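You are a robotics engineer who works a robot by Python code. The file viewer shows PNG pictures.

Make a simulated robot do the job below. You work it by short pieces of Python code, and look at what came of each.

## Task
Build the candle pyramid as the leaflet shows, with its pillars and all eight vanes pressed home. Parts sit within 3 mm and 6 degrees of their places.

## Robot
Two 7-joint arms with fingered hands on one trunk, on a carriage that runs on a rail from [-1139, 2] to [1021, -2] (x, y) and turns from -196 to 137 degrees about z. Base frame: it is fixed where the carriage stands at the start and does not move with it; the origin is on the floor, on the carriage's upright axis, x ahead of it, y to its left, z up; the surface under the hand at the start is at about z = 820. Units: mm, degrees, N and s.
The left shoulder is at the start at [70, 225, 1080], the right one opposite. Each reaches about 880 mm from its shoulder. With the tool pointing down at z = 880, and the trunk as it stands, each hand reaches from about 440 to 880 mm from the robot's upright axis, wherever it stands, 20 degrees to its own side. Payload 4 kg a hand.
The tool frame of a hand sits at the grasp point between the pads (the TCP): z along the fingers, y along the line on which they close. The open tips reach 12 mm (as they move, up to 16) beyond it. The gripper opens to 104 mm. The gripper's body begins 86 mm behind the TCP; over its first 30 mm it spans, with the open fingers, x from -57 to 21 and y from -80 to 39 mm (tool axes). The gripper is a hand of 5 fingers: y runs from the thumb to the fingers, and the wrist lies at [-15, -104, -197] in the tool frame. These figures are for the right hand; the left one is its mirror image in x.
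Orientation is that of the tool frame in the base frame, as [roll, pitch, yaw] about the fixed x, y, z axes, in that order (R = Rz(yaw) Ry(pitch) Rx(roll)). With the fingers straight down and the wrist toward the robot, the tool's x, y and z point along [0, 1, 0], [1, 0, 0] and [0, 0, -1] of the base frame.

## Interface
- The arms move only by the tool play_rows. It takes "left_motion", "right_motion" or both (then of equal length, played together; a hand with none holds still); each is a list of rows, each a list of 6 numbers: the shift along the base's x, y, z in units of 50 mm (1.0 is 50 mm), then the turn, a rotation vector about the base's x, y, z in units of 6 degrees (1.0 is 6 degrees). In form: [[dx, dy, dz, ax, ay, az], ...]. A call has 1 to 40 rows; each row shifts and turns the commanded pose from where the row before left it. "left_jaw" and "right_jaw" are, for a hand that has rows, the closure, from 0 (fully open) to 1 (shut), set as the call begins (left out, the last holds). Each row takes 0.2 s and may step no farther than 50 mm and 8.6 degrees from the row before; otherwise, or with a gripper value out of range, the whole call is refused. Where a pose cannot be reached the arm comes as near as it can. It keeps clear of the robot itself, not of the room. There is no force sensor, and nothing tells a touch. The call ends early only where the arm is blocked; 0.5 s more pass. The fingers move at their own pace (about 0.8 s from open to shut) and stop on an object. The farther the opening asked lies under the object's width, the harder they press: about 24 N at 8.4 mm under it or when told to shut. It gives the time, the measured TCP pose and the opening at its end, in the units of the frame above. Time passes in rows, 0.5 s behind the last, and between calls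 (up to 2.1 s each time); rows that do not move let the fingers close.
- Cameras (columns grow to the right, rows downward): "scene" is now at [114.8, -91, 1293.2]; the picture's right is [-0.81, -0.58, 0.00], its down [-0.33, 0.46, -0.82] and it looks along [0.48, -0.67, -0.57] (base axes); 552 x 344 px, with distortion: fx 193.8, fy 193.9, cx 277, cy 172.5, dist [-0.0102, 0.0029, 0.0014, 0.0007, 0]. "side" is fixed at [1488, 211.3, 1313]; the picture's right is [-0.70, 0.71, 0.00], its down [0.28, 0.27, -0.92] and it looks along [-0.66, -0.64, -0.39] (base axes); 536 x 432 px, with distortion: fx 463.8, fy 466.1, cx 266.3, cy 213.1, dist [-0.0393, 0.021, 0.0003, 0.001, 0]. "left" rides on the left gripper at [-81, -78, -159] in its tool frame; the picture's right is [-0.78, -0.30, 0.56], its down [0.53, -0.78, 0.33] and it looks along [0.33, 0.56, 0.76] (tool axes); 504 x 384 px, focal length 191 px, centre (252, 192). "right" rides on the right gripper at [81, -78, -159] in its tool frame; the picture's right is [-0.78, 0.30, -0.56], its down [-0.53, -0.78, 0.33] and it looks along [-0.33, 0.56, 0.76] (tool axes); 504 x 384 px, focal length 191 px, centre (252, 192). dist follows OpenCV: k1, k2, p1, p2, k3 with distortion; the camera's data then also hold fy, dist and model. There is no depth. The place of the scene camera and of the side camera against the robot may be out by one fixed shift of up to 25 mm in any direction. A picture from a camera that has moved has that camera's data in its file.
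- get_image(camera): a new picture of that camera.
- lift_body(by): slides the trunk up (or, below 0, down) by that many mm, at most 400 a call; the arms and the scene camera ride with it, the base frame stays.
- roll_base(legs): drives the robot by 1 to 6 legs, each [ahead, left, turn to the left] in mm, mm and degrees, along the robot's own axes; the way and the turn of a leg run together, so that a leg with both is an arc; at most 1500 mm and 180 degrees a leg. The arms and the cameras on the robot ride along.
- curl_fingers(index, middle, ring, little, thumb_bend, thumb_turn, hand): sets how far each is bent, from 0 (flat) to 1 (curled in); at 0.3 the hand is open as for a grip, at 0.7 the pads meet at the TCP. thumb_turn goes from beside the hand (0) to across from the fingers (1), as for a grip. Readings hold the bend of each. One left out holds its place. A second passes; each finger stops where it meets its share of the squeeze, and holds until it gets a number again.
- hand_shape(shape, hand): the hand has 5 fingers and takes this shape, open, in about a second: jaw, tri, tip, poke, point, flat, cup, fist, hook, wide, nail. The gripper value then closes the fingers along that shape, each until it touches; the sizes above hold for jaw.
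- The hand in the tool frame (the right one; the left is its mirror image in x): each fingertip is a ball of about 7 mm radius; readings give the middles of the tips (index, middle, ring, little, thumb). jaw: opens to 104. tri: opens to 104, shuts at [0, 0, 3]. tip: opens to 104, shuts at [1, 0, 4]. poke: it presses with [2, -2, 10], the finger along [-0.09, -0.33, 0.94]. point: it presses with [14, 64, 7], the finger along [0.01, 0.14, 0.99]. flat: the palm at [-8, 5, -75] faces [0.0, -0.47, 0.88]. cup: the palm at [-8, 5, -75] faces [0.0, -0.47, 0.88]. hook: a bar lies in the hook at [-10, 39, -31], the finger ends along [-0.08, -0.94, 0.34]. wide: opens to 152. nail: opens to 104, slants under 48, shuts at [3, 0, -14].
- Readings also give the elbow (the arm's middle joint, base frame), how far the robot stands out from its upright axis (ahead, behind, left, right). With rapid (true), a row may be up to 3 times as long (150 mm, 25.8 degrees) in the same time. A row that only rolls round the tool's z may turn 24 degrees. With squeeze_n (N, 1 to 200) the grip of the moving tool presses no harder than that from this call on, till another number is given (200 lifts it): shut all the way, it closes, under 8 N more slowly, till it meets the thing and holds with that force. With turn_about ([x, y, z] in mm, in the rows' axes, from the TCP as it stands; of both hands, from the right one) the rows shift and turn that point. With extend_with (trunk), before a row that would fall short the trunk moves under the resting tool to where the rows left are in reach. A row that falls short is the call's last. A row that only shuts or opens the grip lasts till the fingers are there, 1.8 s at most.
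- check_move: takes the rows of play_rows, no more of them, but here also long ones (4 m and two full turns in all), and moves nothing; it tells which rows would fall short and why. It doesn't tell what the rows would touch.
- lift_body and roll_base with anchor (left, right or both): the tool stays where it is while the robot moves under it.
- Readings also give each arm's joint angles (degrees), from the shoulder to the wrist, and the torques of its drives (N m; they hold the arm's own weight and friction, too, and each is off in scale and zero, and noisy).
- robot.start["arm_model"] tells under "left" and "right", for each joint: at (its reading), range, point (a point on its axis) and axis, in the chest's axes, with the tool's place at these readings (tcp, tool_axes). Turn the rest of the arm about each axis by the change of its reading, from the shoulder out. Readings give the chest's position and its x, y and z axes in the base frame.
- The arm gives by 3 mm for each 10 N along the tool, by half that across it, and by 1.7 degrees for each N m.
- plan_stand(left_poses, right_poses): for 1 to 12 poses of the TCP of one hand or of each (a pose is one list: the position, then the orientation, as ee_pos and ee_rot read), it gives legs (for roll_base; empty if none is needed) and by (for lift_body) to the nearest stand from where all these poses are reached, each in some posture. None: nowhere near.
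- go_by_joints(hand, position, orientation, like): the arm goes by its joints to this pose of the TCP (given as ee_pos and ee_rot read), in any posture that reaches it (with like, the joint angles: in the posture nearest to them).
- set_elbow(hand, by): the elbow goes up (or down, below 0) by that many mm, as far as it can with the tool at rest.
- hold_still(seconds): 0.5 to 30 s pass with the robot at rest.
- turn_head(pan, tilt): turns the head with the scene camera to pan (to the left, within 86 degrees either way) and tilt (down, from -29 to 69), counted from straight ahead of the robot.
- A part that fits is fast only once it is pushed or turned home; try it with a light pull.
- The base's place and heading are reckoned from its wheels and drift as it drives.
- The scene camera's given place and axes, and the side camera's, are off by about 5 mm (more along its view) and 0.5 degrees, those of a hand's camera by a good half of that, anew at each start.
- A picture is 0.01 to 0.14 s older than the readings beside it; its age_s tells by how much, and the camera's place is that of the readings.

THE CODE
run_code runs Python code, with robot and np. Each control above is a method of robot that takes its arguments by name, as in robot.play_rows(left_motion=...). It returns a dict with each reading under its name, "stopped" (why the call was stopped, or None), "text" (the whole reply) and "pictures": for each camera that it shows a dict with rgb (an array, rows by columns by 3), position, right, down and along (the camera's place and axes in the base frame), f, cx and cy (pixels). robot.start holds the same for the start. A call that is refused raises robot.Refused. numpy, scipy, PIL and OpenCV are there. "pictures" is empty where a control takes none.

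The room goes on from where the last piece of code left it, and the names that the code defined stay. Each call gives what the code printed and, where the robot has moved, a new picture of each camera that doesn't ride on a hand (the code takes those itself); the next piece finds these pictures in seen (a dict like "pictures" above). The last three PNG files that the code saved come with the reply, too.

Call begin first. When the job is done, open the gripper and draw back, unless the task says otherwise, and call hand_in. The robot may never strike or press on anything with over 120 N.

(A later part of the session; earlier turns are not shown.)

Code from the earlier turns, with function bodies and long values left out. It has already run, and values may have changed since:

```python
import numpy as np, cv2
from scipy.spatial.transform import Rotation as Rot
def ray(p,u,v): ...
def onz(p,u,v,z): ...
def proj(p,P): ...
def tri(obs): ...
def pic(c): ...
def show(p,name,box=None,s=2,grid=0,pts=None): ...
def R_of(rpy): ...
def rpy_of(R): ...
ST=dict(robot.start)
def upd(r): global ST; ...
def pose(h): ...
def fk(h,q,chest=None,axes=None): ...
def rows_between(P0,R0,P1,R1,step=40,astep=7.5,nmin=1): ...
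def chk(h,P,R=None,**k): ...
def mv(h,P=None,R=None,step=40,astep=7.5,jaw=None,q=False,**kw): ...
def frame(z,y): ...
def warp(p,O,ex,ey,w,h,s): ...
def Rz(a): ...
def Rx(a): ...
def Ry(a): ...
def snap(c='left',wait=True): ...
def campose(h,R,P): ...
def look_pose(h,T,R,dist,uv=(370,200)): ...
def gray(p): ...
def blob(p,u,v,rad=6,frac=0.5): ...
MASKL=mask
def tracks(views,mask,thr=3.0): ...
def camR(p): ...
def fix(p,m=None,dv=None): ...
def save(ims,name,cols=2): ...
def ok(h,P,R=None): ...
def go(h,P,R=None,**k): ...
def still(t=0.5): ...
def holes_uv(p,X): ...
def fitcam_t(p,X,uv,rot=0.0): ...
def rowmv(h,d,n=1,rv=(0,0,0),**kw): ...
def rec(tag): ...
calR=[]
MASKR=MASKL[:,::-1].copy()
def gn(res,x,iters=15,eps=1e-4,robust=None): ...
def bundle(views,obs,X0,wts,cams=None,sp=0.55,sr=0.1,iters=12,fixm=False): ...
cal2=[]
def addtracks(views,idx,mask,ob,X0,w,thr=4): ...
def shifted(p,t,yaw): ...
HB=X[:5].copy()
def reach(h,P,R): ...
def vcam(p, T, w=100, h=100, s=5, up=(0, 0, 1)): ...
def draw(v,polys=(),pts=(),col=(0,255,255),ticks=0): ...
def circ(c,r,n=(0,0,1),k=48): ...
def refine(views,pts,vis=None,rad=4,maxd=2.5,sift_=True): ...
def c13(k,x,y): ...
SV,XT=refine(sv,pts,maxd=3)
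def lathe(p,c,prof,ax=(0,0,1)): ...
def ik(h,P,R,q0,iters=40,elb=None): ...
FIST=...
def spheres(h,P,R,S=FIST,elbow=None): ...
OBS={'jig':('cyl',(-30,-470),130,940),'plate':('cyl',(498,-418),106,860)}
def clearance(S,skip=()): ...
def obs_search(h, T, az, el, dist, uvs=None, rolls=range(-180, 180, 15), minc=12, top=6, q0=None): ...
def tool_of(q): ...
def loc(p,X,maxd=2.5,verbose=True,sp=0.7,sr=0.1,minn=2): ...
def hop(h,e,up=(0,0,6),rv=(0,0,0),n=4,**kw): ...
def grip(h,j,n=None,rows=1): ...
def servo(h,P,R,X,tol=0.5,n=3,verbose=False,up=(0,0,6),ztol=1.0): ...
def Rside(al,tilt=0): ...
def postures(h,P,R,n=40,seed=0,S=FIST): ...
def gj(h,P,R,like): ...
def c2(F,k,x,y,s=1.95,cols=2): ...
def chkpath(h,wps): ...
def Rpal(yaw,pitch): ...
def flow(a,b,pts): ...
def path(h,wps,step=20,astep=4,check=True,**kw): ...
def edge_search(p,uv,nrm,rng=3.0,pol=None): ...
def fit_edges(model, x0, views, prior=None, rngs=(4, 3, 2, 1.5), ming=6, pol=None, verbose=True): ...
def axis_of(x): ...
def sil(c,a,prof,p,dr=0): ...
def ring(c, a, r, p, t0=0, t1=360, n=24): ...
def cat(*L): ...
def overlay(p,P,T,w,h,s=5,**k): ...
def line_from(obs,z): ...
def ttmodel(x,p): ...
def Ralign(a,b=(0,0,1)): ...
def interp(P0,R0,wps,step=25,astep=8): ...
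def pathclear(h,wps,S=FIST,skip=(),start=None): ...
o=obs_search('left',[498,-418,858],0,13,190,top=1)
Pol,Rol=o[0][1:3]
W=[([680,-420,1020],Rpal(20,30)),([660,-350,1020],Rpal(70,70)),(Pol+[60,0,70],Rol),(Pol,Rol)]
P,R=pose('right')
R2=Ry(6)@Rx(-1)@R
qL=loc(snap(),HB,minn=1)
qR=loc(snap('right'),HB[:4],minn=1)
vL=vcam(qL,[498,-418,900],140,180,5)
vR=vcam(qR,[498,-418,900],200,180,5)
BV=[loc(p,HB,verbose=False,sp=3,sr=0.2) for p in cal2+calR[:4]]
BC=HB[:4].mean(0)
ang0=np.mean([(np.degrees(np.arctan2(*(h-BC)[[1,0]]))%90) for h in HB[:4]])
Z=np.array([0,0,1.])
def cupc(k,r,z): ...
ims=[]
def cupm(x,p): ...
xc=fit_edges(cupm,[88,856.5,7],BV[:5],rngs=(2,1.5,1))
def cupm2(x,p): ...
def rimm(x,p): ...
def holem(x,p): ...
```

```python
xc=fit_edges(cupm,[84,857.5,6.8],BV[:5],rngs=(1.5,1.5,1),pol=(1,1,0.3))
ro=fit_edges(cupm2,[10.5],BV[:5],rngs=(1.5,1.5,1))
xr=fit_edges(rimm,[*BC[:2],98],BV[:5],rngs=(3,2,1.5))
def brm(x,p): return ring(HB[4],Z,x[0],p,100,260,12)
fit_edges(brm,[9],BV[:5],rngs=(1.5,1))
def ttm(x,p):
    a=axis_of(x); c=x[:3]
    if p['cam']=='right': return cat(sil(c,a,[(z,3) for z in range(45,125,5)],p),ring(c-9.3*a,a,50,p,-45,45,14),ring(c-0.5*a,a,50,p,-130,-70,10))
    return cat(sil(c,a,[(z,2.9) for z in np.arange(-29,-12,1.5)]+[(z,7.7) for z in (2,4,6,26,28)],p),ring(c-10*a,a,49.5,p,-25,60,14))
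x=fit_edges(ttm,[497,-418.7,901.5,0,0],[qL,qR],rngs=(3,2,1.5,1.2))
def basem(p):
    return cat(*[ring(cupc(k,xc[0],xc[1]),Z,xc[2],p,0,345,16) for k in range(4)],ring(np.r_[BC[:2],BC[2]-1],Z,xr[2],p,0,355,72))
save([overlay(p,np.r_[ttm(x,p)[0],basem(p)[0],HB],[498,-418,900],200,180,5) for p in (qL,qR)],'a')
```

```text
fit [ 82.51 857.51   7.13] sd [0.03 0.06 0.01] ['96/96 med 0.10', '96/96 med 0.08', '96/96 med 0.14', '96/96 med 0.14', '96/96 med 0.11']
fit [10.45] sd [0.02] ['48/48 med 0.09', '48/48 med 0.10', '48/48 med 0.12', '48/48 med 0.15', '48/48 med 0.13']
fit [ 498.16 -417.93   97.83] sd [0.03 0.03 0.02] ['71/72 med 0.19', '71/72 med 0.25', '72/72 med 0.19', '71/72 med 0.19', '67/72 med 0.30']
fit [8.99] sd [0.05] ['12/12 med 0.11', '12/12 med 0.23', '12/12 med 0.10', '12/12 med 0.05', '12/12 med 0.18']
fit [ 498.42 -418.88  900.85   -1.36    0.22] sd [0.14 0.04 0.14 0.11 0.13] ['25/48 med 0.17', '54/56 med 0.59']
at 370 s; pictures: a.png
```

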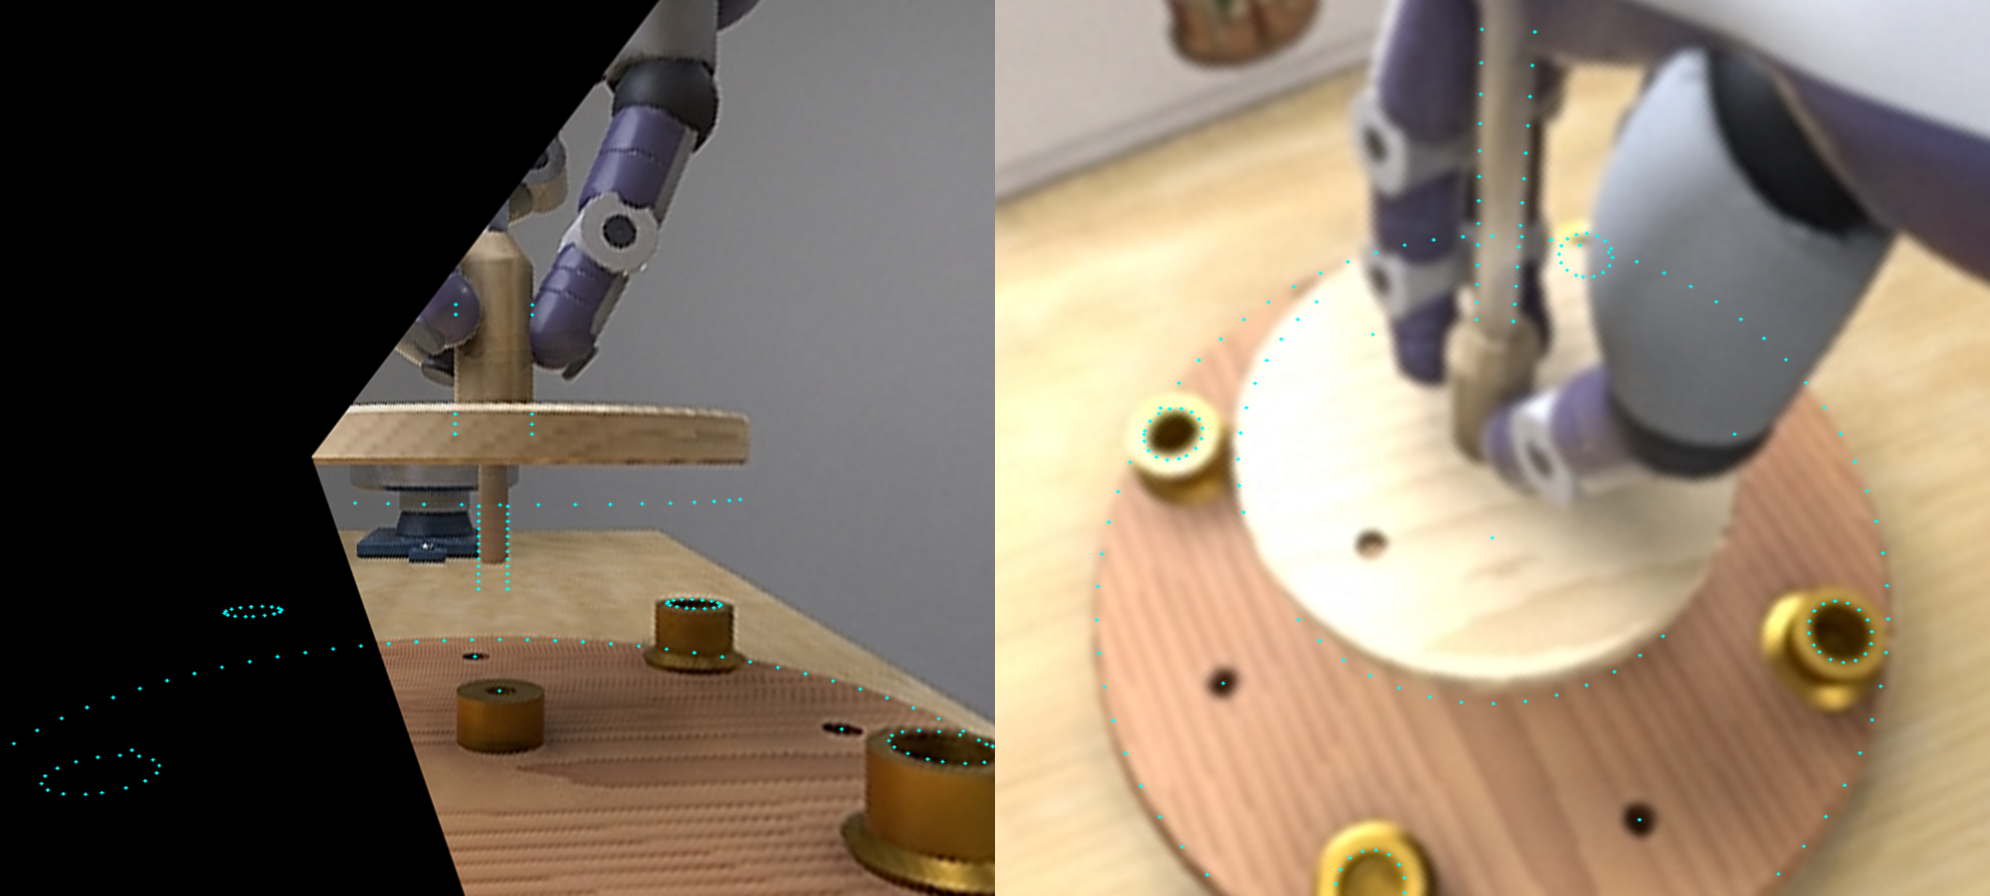

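```python
CUPR,CUPZ=82.5,857.5
def locb(p,holes=(0,1,2,3),cups=(0,1,2,3),rim=None,bearing=False,verbose=False,sp=1.5,sr=0.15):
    # locate a camera against the base plate by edges
    d=np.zeros(6); mk=MASKL if p['cam']=='left' else MASKR
    for rg in (2.5,1.5,1.2):
        q=fix(p,dv=d); L=[ring(HB[k],Z,3.89,q,0,330,12) for k in holes]+[ring(cupc(k,CUPR,CUPZ),Z,7.13,q,0,340,16) for k in cups]+[sil(cupc(k,CUPR,CUPZ),Z,[(z,10.45) for z in(-3,-5,-7,-9)],q) for k in cups if (q['position'][2]-CUPZ)<0.6*np.linalg.norm(q['position']-cupc(k,CUPR,CUPZ))]
        if rim is not None: L.append(ring(np.r_[BC[:2],BC[2]-1],Z,97.83,q,*rim,30))
        if bearing: L.append(sil(HB[4],Z,[(z,9) for z in np.arange(-8,-1,1)],q))
        P,Po,Pt=cat(*L); uv=proj(q,P); tn=proj(q,Pt)-uv; n=np.c_[-tn[:,1],tn[:,0]]; n/=np.linalg.norm(n,axis=1)[:,None]
        ins=(uv[:,0]>4)&(uv[:,0]<499)&(uv[:,1]>4)&(uv[:,1]<379)&((P-q['position'])@q['along']>20); P,uv,n=P[ins],uv[ins],n[ins]
        off,g=edge_search(q,uv,n,rg); good=(g>8)&(mk[uv[:,1].astype(int),uv[:,0].astype(int)]>0); P,n,tg=P[good],n[good],(uv+n*off[:,None])[good]
        d,r,sd=gn(lambda d: np.r_[((proj(fix(p,dv=d),P)-tg)*n).sum(1)/0.3,d[:3]/sp,d[3:]/sr],d,iters=5,robust=1.0)
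    if verbose: print('locb',p['cam'],d,'n',len(P),'med %.2f'%(np.median(np.abs(r[:-6]))*0.3))
    return fix(p,dv=d)
def ttm(x,p):
    a=axis_of(x); c=x[:3]
    if p['cam']=='right': return cat(sil(c,a,[(z,3) for z in range(45,125,5)],p),ring(c-8.5*a,a,50,p,-45,45,14),ring(c-0.5*a,a,50,p,-130,-70,10))
    return cat(sil(c,a,[(z,2.9) for z in np.arange(-28,-19,1.)],p),ring(c-8.7*a,a,49.5,p,-25,60,14))
def meas_tt(x0,show_=True):
    qL=locb(snap(),bearing=True,rim=(120,240),verbose=True); qR=locb(snap('right'),holes=(2,3),cups=(0,1,3),rim=(-100,70),verbose=True)
    x=fit_edges(ttm,x0,[qL,qR],rngs=(3,2,1.5,1.2)); tip=x[:3]-29*axis_of(x); print('tip - hole',tip-HB[4])
    if show_: save([overlay(qL,np.r_[ttm(x,qL)[0],HB],[498,-418,870],80,80,11),overlay(qR,np.r_[ttm(x,qR)[0],basem(qR)[0],HB],[498,-418,880],200,176,5)],'a')
    return x,tip-HB[4]
x,e=meas_tt([498.4,-418.9,907,-1.3,0.2],False)
d=np.r_[-e[:2],4-e[2]]; rowmv('right',d,n=6); still()
x,e=meas_tt(np.r_[x[:3]+d,x[3:]])
```

```text
locb left [-0.75 -2.17 -0.87  1.06  0.2  -0.14] n 114 med 0.27
locb right [-0.11  1.13  1.48 -0.04 -0.07 -0.03] n 100 med 0.35
fit [ 498.09 -419.94  904.69   -1.76    0.03] sd [0.13 0.07 0.12 0.13 0.14] ['32/32 med 0.20', '55/56 med 0.46']
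tip - hole [ 0.73 -2.25 24.49]
locb left [-0.27 -0.27 -0.31  0.74  0.15  0.24] n 113 med 0.44
locb right [-0.54  0.31  1.42  0.03 -0.05 -0.15] n 99 med 0.31
fit [ 497.04 -417.66  884.67   -1.95   -0.93] sd [0.13 0.06 0.1  0.12 0.13] ['32/32 med 0.12', '55/56 med 0.52']
tip - hole [-0.23  0.5   4.47]
at 372 s; pictures: scene, side, a.png
```

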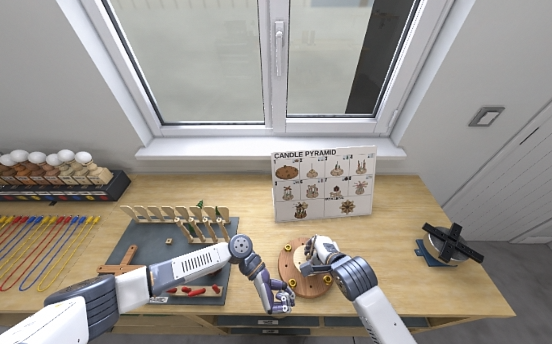

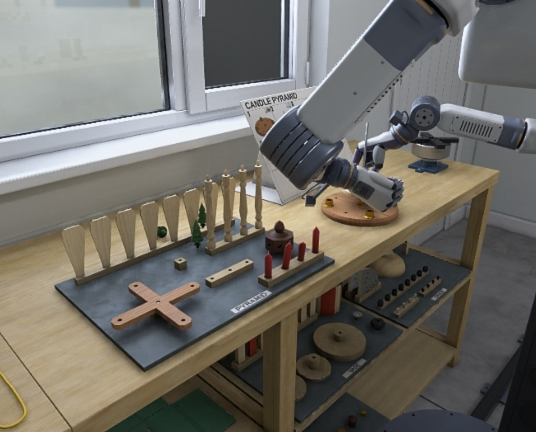

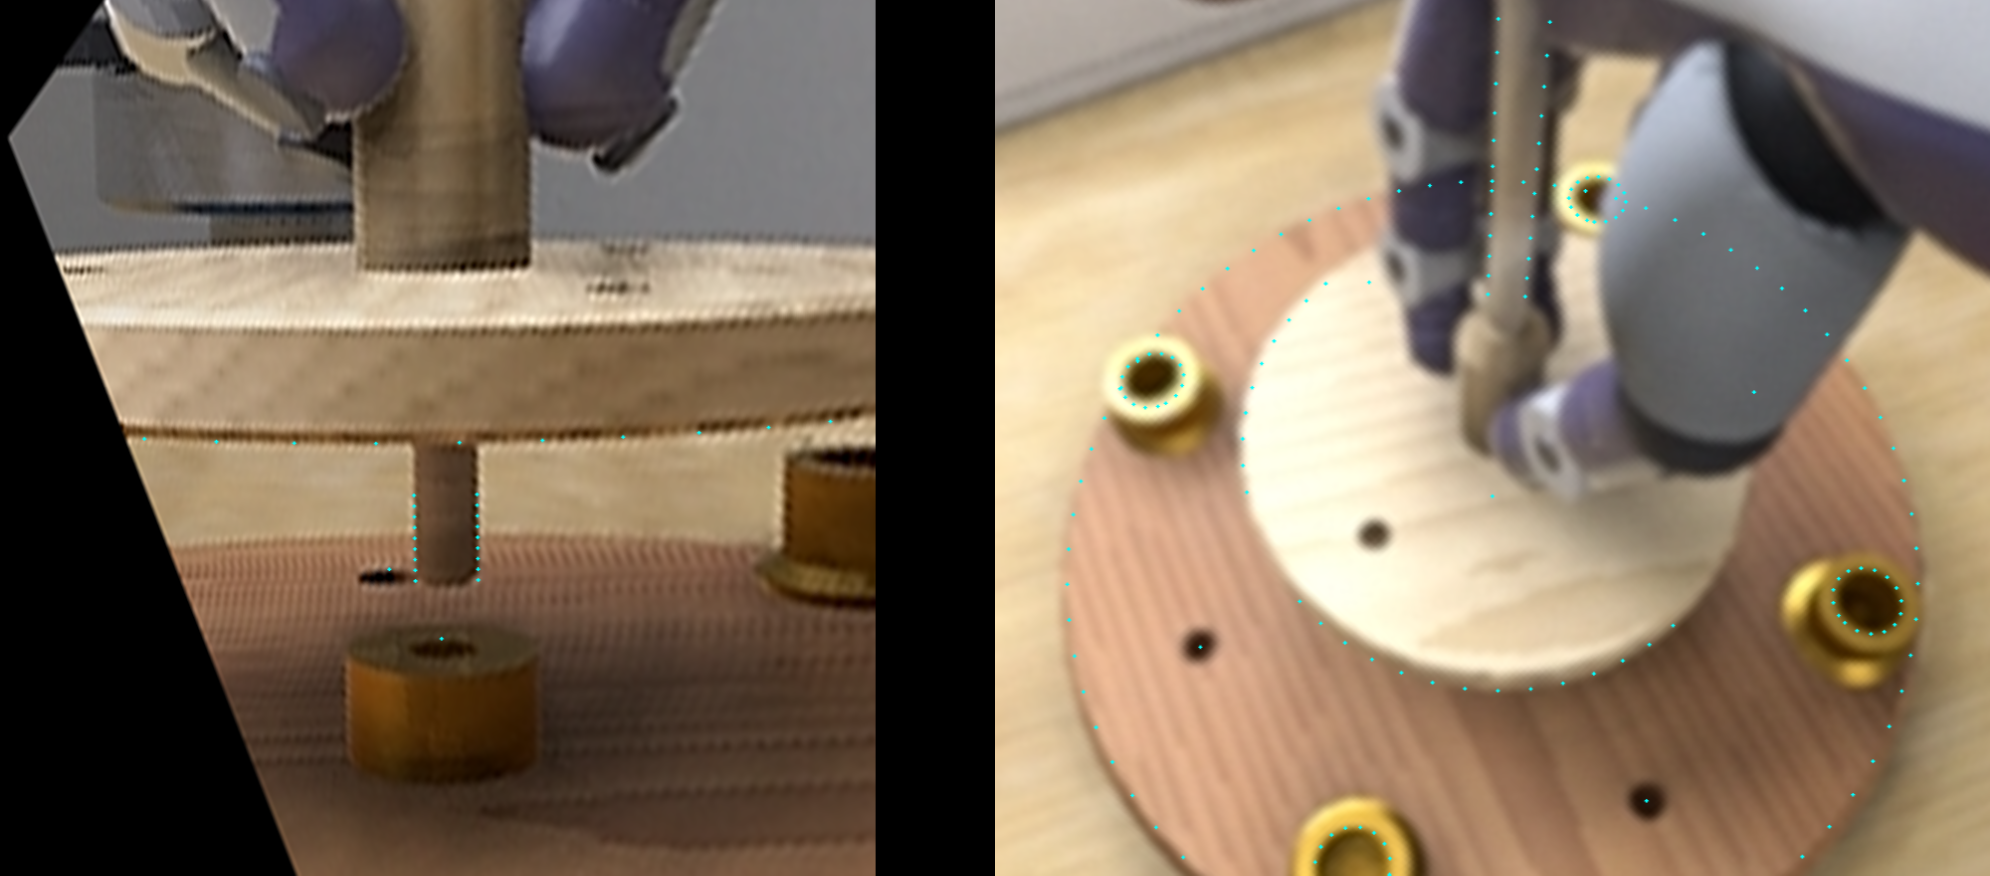

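```python
def lv(T,w=70,h=70,s=9,c='left',X=None,pts=None):
    q=loc(snap(c),HB[:4] if X is None else X,verbose=False,minn=1,sp=1.5); return draw(vcam(q,T,w,h,s),pts=[] if pts is None else pts)
hop('right',(0.2,-0.35,0),up=(0,0,4))
ims=[lv([498,-418,865])]
for i in range(2):
    rowmv('right',(0,0,-4),n=4); print(pose('right')[0],[ST['right_fingertips'][i] for i in (0,1,4)]); ims.append(lv([498,-418,865]))
save(ims,'a',3)
```

```text
[ 496.6 -415.1  902.9] [[7.2, 11.6, 3.0], [-9.4, 11.5, 3.5], [-0.8, -12.2, 1.7]]
[ 495.5 -415.2  897.2] [[7.2, 11.6, 3.0], [-9.4, 11.5, 3.5], [-0.5, -12.1, 2.8]]
at 377 s; pictures: scene, side, a.png
```

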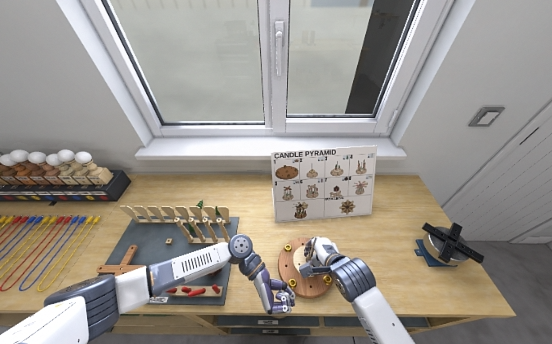

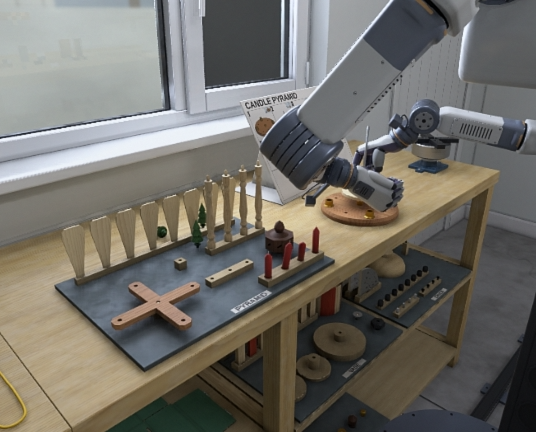

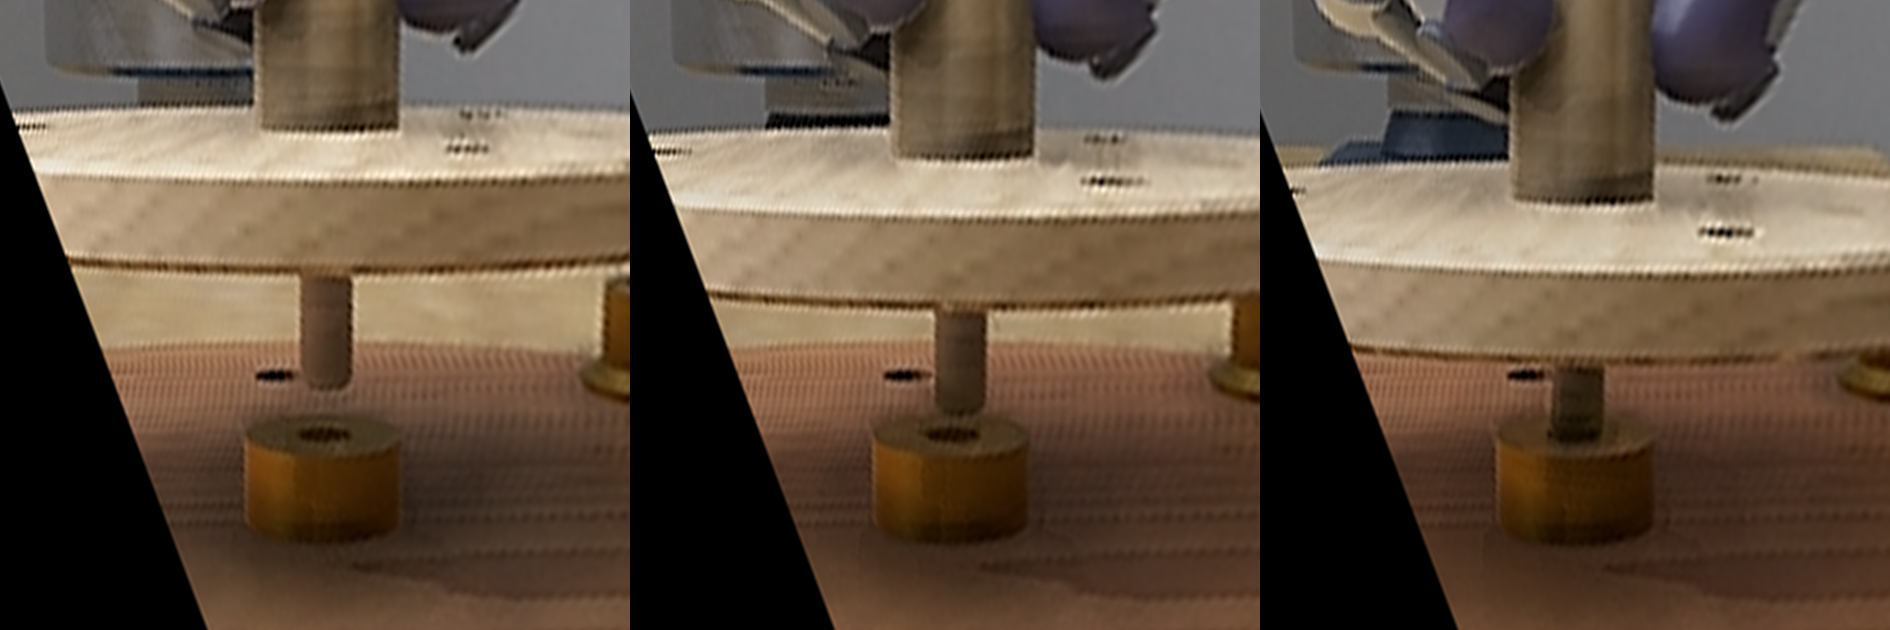

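```python
ims=[]
for i in range(3):
    rowmv('right',(0.6 if i<2 else 0,0,-3),n=3,rv=(0,0.6,0) if i<2 else (0,0,0)); print(pose('right')[0],[ST['right_fingertips'][i] for i in (0,1,4)]); ims.append(lv([498,-418,865]))
save(ims,'a',3)
```

```text
[ 496.6 -414.9  894.2] [[7.2, 11.6, 3.0], [-9.4, 11.5, 3.5], [-0.5, -12.1, 2.8]]
[ 497.7 -415.5  891.5] [[7.2, 11.6, 3.0], [-9.4, 11.5, 3.5], [-0.5, -12.1, 2.8]]
[ 496.6 -414.9  889.4] [[7.2, 11.6, 3.0], [-9.4, 11.5, 3.5], [-0.5, -12.1, 2.8]]
at 380 s; pictures: scene, side, a.png
```

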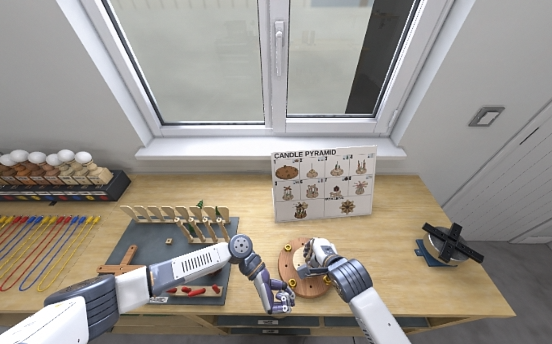

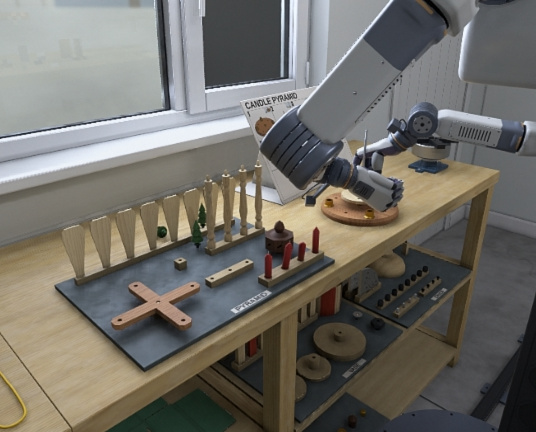

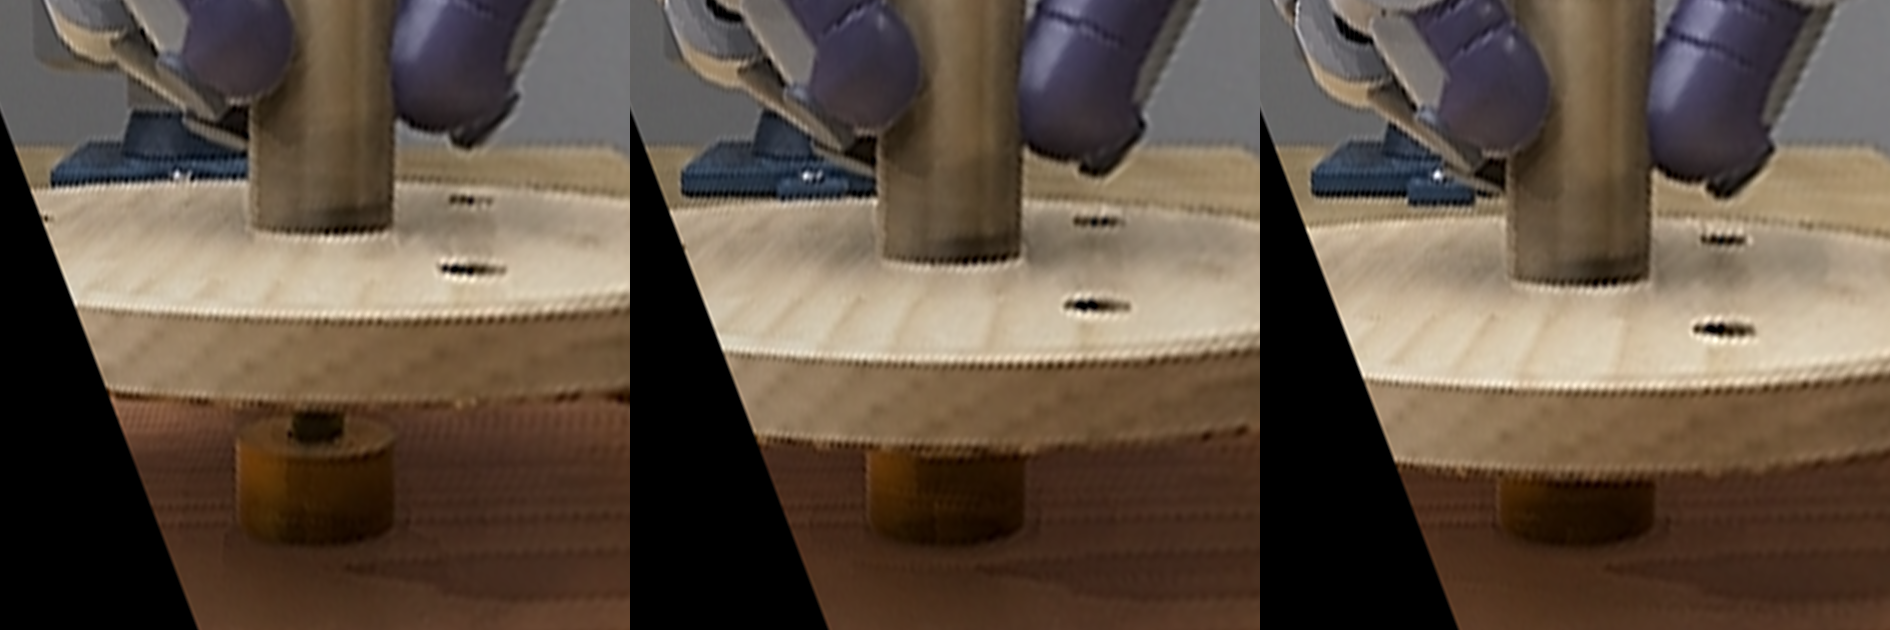

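```python
ims=[]
for i in range(2):
    rowmv('right',(0,0,-2.5),n=3); print(pose('right')[0],[ST['right_fingertips'][i] for i in (0,1,4)],ST['right_joint torques']); ims.append(lv([498,-418,865]))
save(ims,'a',3)
```

```text
[ 498.6 -414.7  885.9] [[7.2, 11.6, 3.0], [-9.4, 11.5, 3.5], [-0.5, -12.1, 2.8]] [4.58, -1.84, 0.34, 6.46, 0.2, 0.86, -0.13]
[ 498.9 -415.6  884.4] [[7.2, 11.6, 3.0], [-9.4, 11.5, 3.5], [-0.5, -12.1, 2.8]] [3.87, -0.09, 0.63, 5.38, 0.14, 0.92, -0.03]
at 381 s; pictures: scene, side, a.png
```

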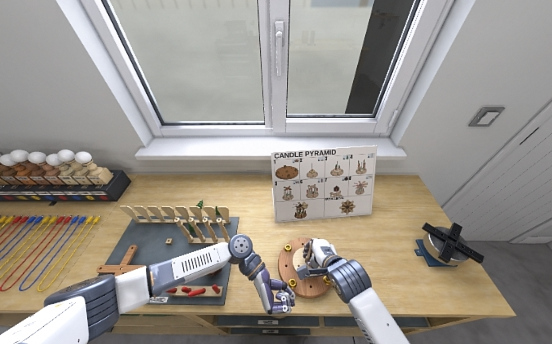

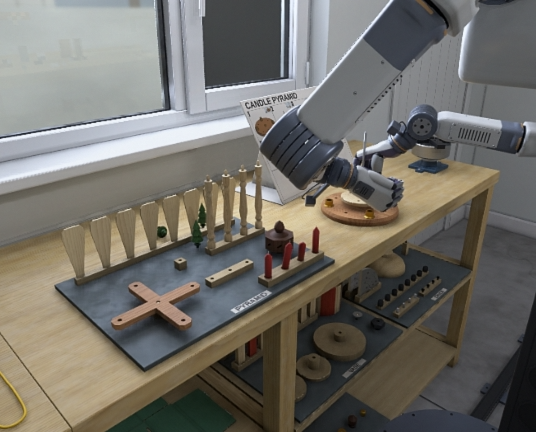

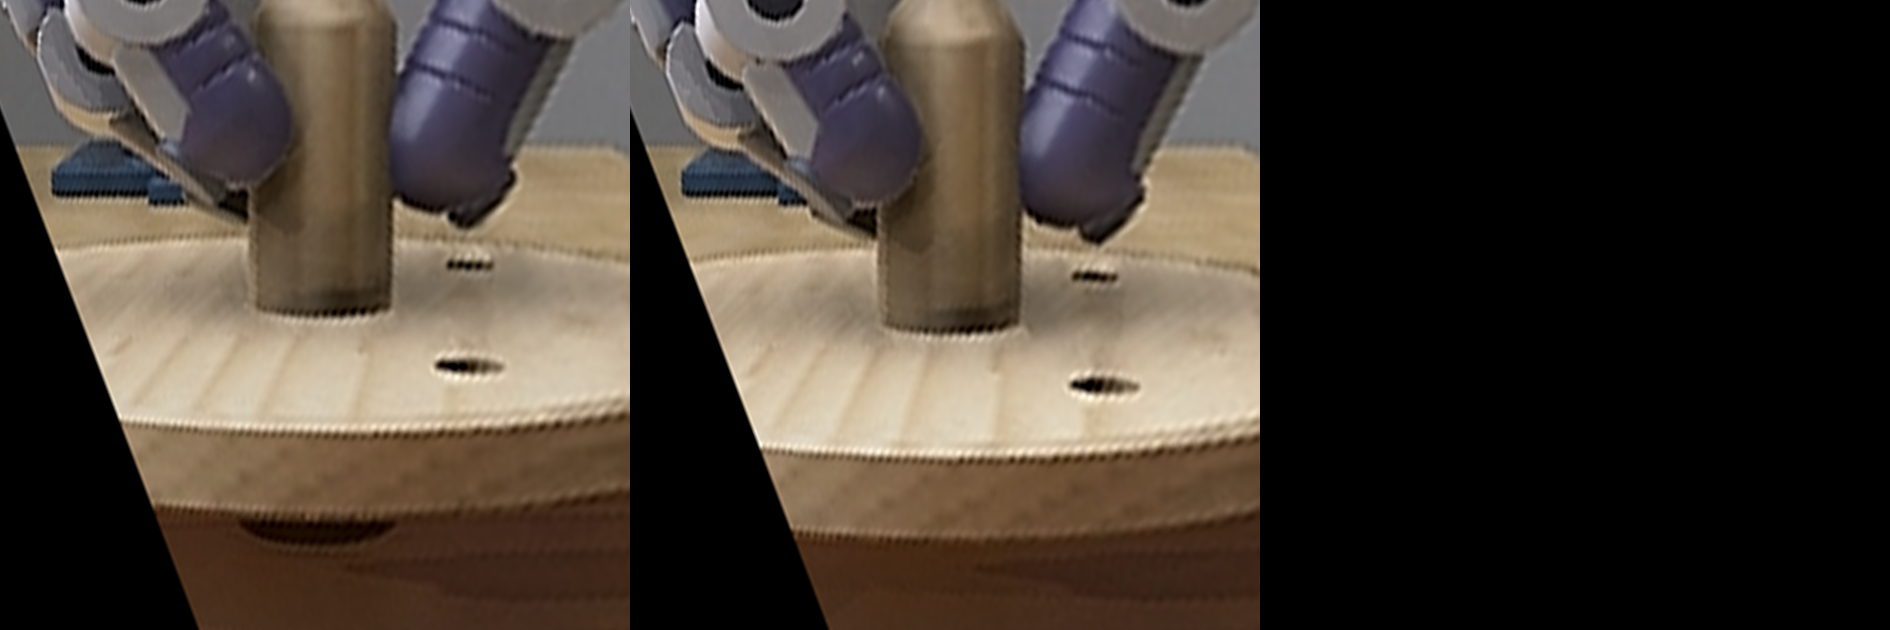

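```python
ims=[]
for i in range(2):
    rowmv('right',(0,0,-2),n=3); print(pose('right')[0],ST['right_joint torques']); ims.append(lv([498,-418,865]))
grip('right',0.72); still(); print(pose('right')[0]); ims.append(lv([498,-418,865]))
save(ims,'a',3)
```

```text
[ 497.6 -416.   883.3] [3.58, 0.04, 0.02, 3.96, -0.04, 0.34, -0.14]
[ 497.7 -416.2  882.9] [2.48, 0.02, 0.64, 3.74, 0.03, 0.32, -0.18]
gap 30.9 tips [[9.5, 20.4, 4.0], [-8.8, 21.7, 3.8], [-25.5, -8.1, -56.3], [-37.6, -8.5, -61.9], [0.3, -22.7, 2.4]]
[ 498.1 -415.5  879.1]
at 385 s; pictures: scene, side, a.png
```

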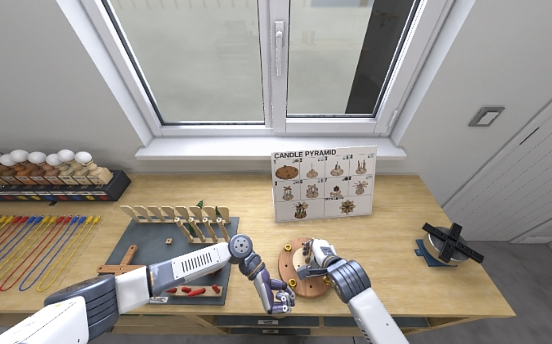

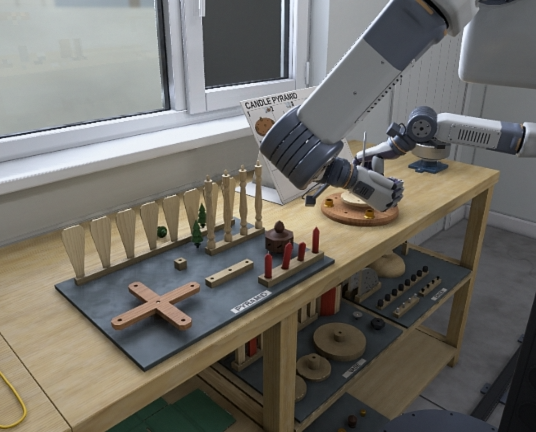

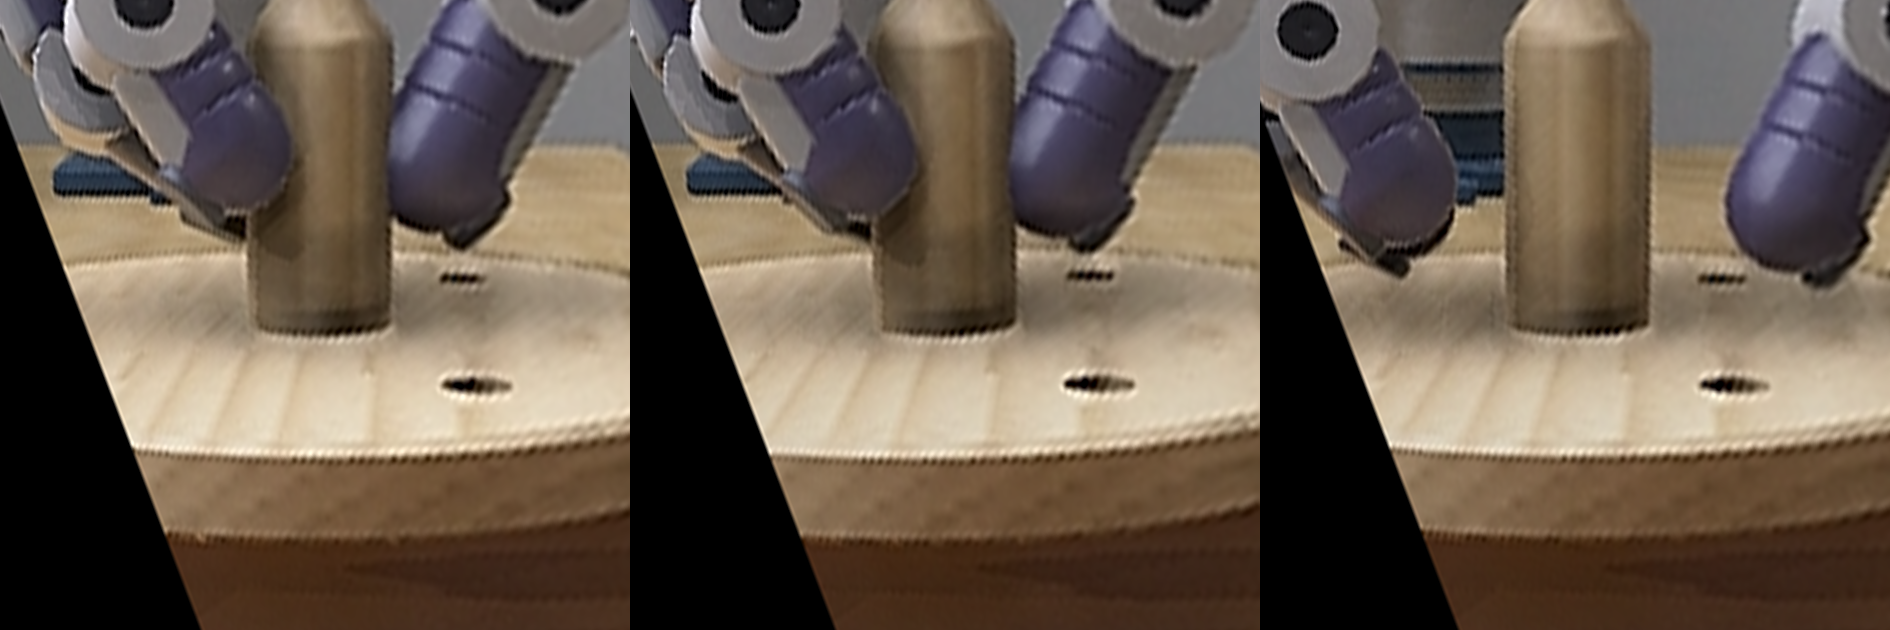

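```python
P,R=pose('right')
path('right',[(P+[-3,0,8],R),(P+[-40,0,20],R),(P+[-120,0,70],R)],step=10)
upd(robot.hand_shape(shape='fist',hand='right'))
W=[(Pol+[60,0,70],Rol),([660,-350,1020],Rpal(70,70)),([680,-420,1020],Rpal(20,30)),([660,-440,1000],Rpal(-30,0))]
print(pathclear('left',W)); path('left',W,step=30,astep=7)
OBS['tt']=('cyl',(498,-418),8,1040); OBS['disc']=('cyl',(498,-418),52,930)
tv2=[]
for P,R in [([610,-450,950],Rpal(-30,0)),([590,-500,950],Rpal(-70,5))]:
    print(pathclear('left',[(P,R)])); go('left',P,R); still(); tv2.append(snap())
tv2.append(snap('right'))
save([show(p,None,s=1.95,grid=20) for p in tv2],'a',2)
```

```text
right at [ 378.9 -415.5  950.2] err [0.8 0.  1.1] q [-17.0, 31.7, -8.1, 125.0, 21.9, -58.1, 28.7] elbow [195.6, -8.4, 1094.9] tips [[9.5, 20.4, 4.0], [-8.8, 21.7, 3.8], [0.3, -22.7, 2.4]]
(26.1, 'pillars', 7, array([ 618., -311.,  999.]))
left at [ 658.8 -438.4  998.3] err [-1.2  1.6 -1.7] q [64.4, 41.9, -98.0, 122.5, 25.9, -61.1, 66.1] elbow [1032.6, -309.2, 1262.0] tips [[-6.2, -6.3, -57.8], [8.8, -6.2, -57.6], [-20.0, 18.0, -18.4]]
(56.0, 'disc', 0, array([ 610., -450.,  950.]))
left at [ 609.9 -451.4  951.3] err [-0.1 -1.4  1.3] ang 0.1 gap 0.1 q [60.0, 31.5, -99.1, 111.6, 21.3, -60.0, 68.9]
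(55.3, 'disc', 0, array([ 600., -476.,  951.]))
left at [ 588.3 -502.1  949.5] err [-1.7 -2.1 -0.5] ang 0.2 gap 0.1 q [80.2, 22.3, -116.4, 90.4, 76.2, -28.5, 5.1]
at 401 s; pictures: scene, side, a.png
```

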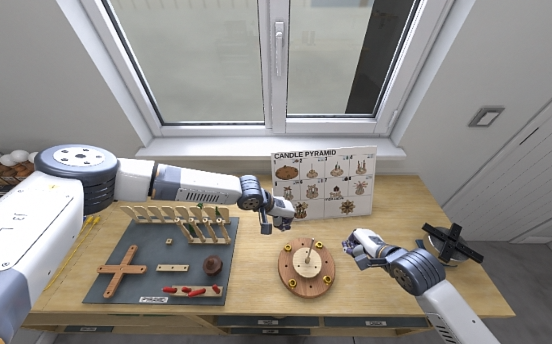

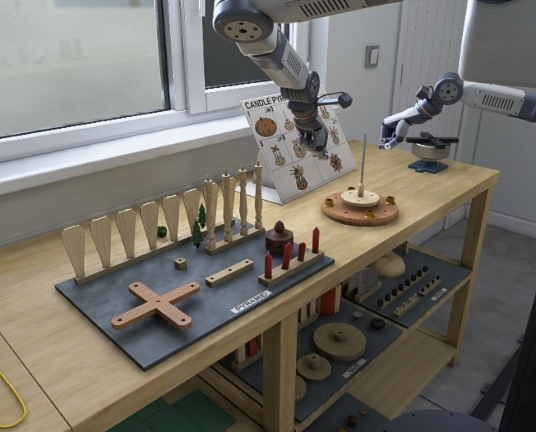

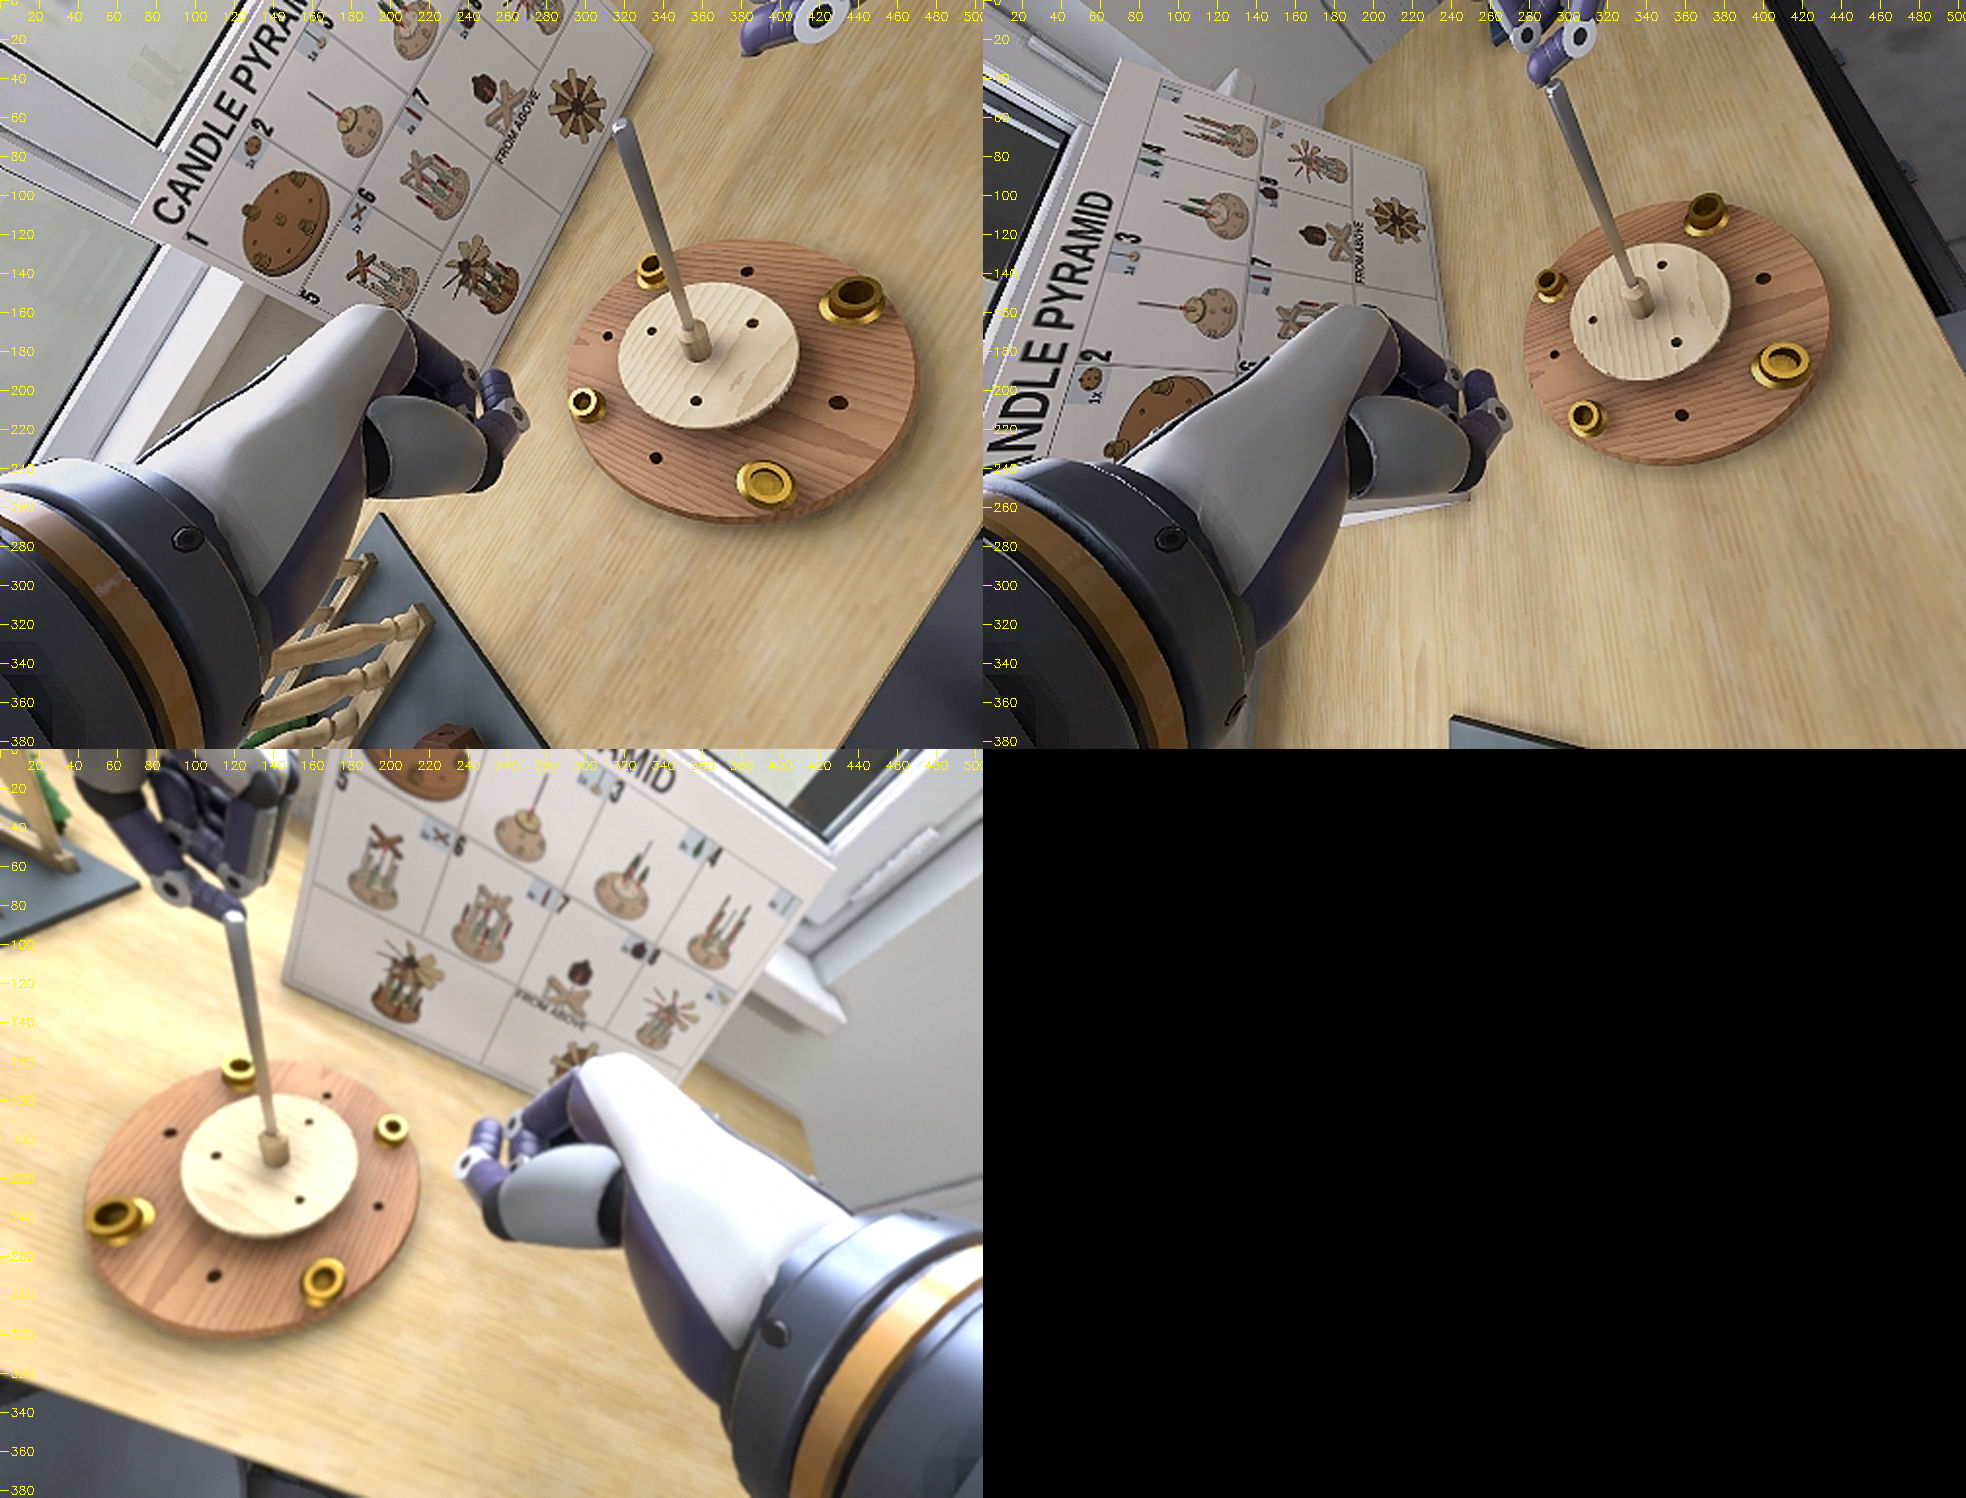

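```python
F=[fix(p) for p in tv2]
th0=[tri([c2(F,0,696,401),c2(F,1,1676,342),c2(F,2,216,1155)])[0],tri([c2(F,0,752,323),c2(F,1,1662,264),c2(F,2,299,1199)])[0],tri([c2(F,0,651,331),c2(F,1,1592,320),c2(F,2,309,1122)])[0]]
TV,X=refine(tv2,list(HB[:4])+th0,maxd=3)
dH=(X[:4]-HB[:4]).mean(0); print('plate shift',dH)
TH=X[4:]-dH; c=TH.mean(0); print('disc',c,c-HB[4],np.degrees(np.arctan2(*(TH-c)[:,[1,0]].T)),np.linalg.norm(TH-c,axis=1))
print('shaft top',tri([c2(TV,0,620,125),c2(TV,1,1553,91),c2(TV,2,233,917)])[0]-dH)
ims=[]
for k in (4,5,6,7):
    ims.append(draw(vcam(SV[k],[935,-660,833],100,100,6,up=(0,-1,0)),ticks=50))
for k in (4,7):
    ims.append(draw(vcam(SV[k],[857,-630,850],100,100,6),ticks=50))
save(ims,'a',3)
```

```text
0 [ 505.85 -488.88  841.95] n 3 res [0.06 0.02 0.08]
1 [ 427.49 -424.51  841.54] n 3 res [0.1  2.   0.04]
2 [ 492.15 -346.4   842.34] n 3 res [0.03 0.04 0.07]
3 [ 570.31 -410.79  841.96] n 3 res [0.06 0.04 0.05]
4 [ 528.58 -403.02  864.82] n 3 res [0.03 0.01 0.03]
5 [ 471.92 -399.27  864.96] n 3 res [0.04 0.04 0.02]
6 [ 497.15 -450.2   865.04] n 3 res [0.12 0.12 0.01]
dv max [0.18 0.44 0.12 0.06 0.03 0.05] tracks 0
plate shift [ 0.71 -0.01  0.45]
disc [ 498.51 -417.49  864.49] [ 0.26  0.21 13.28] [ 26.24 146.27 -93.61] [32.74 32.82 32.76]
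shaft top [ 498.52 -418.28 1033.33]
at 401 s; pictures: a.png
```

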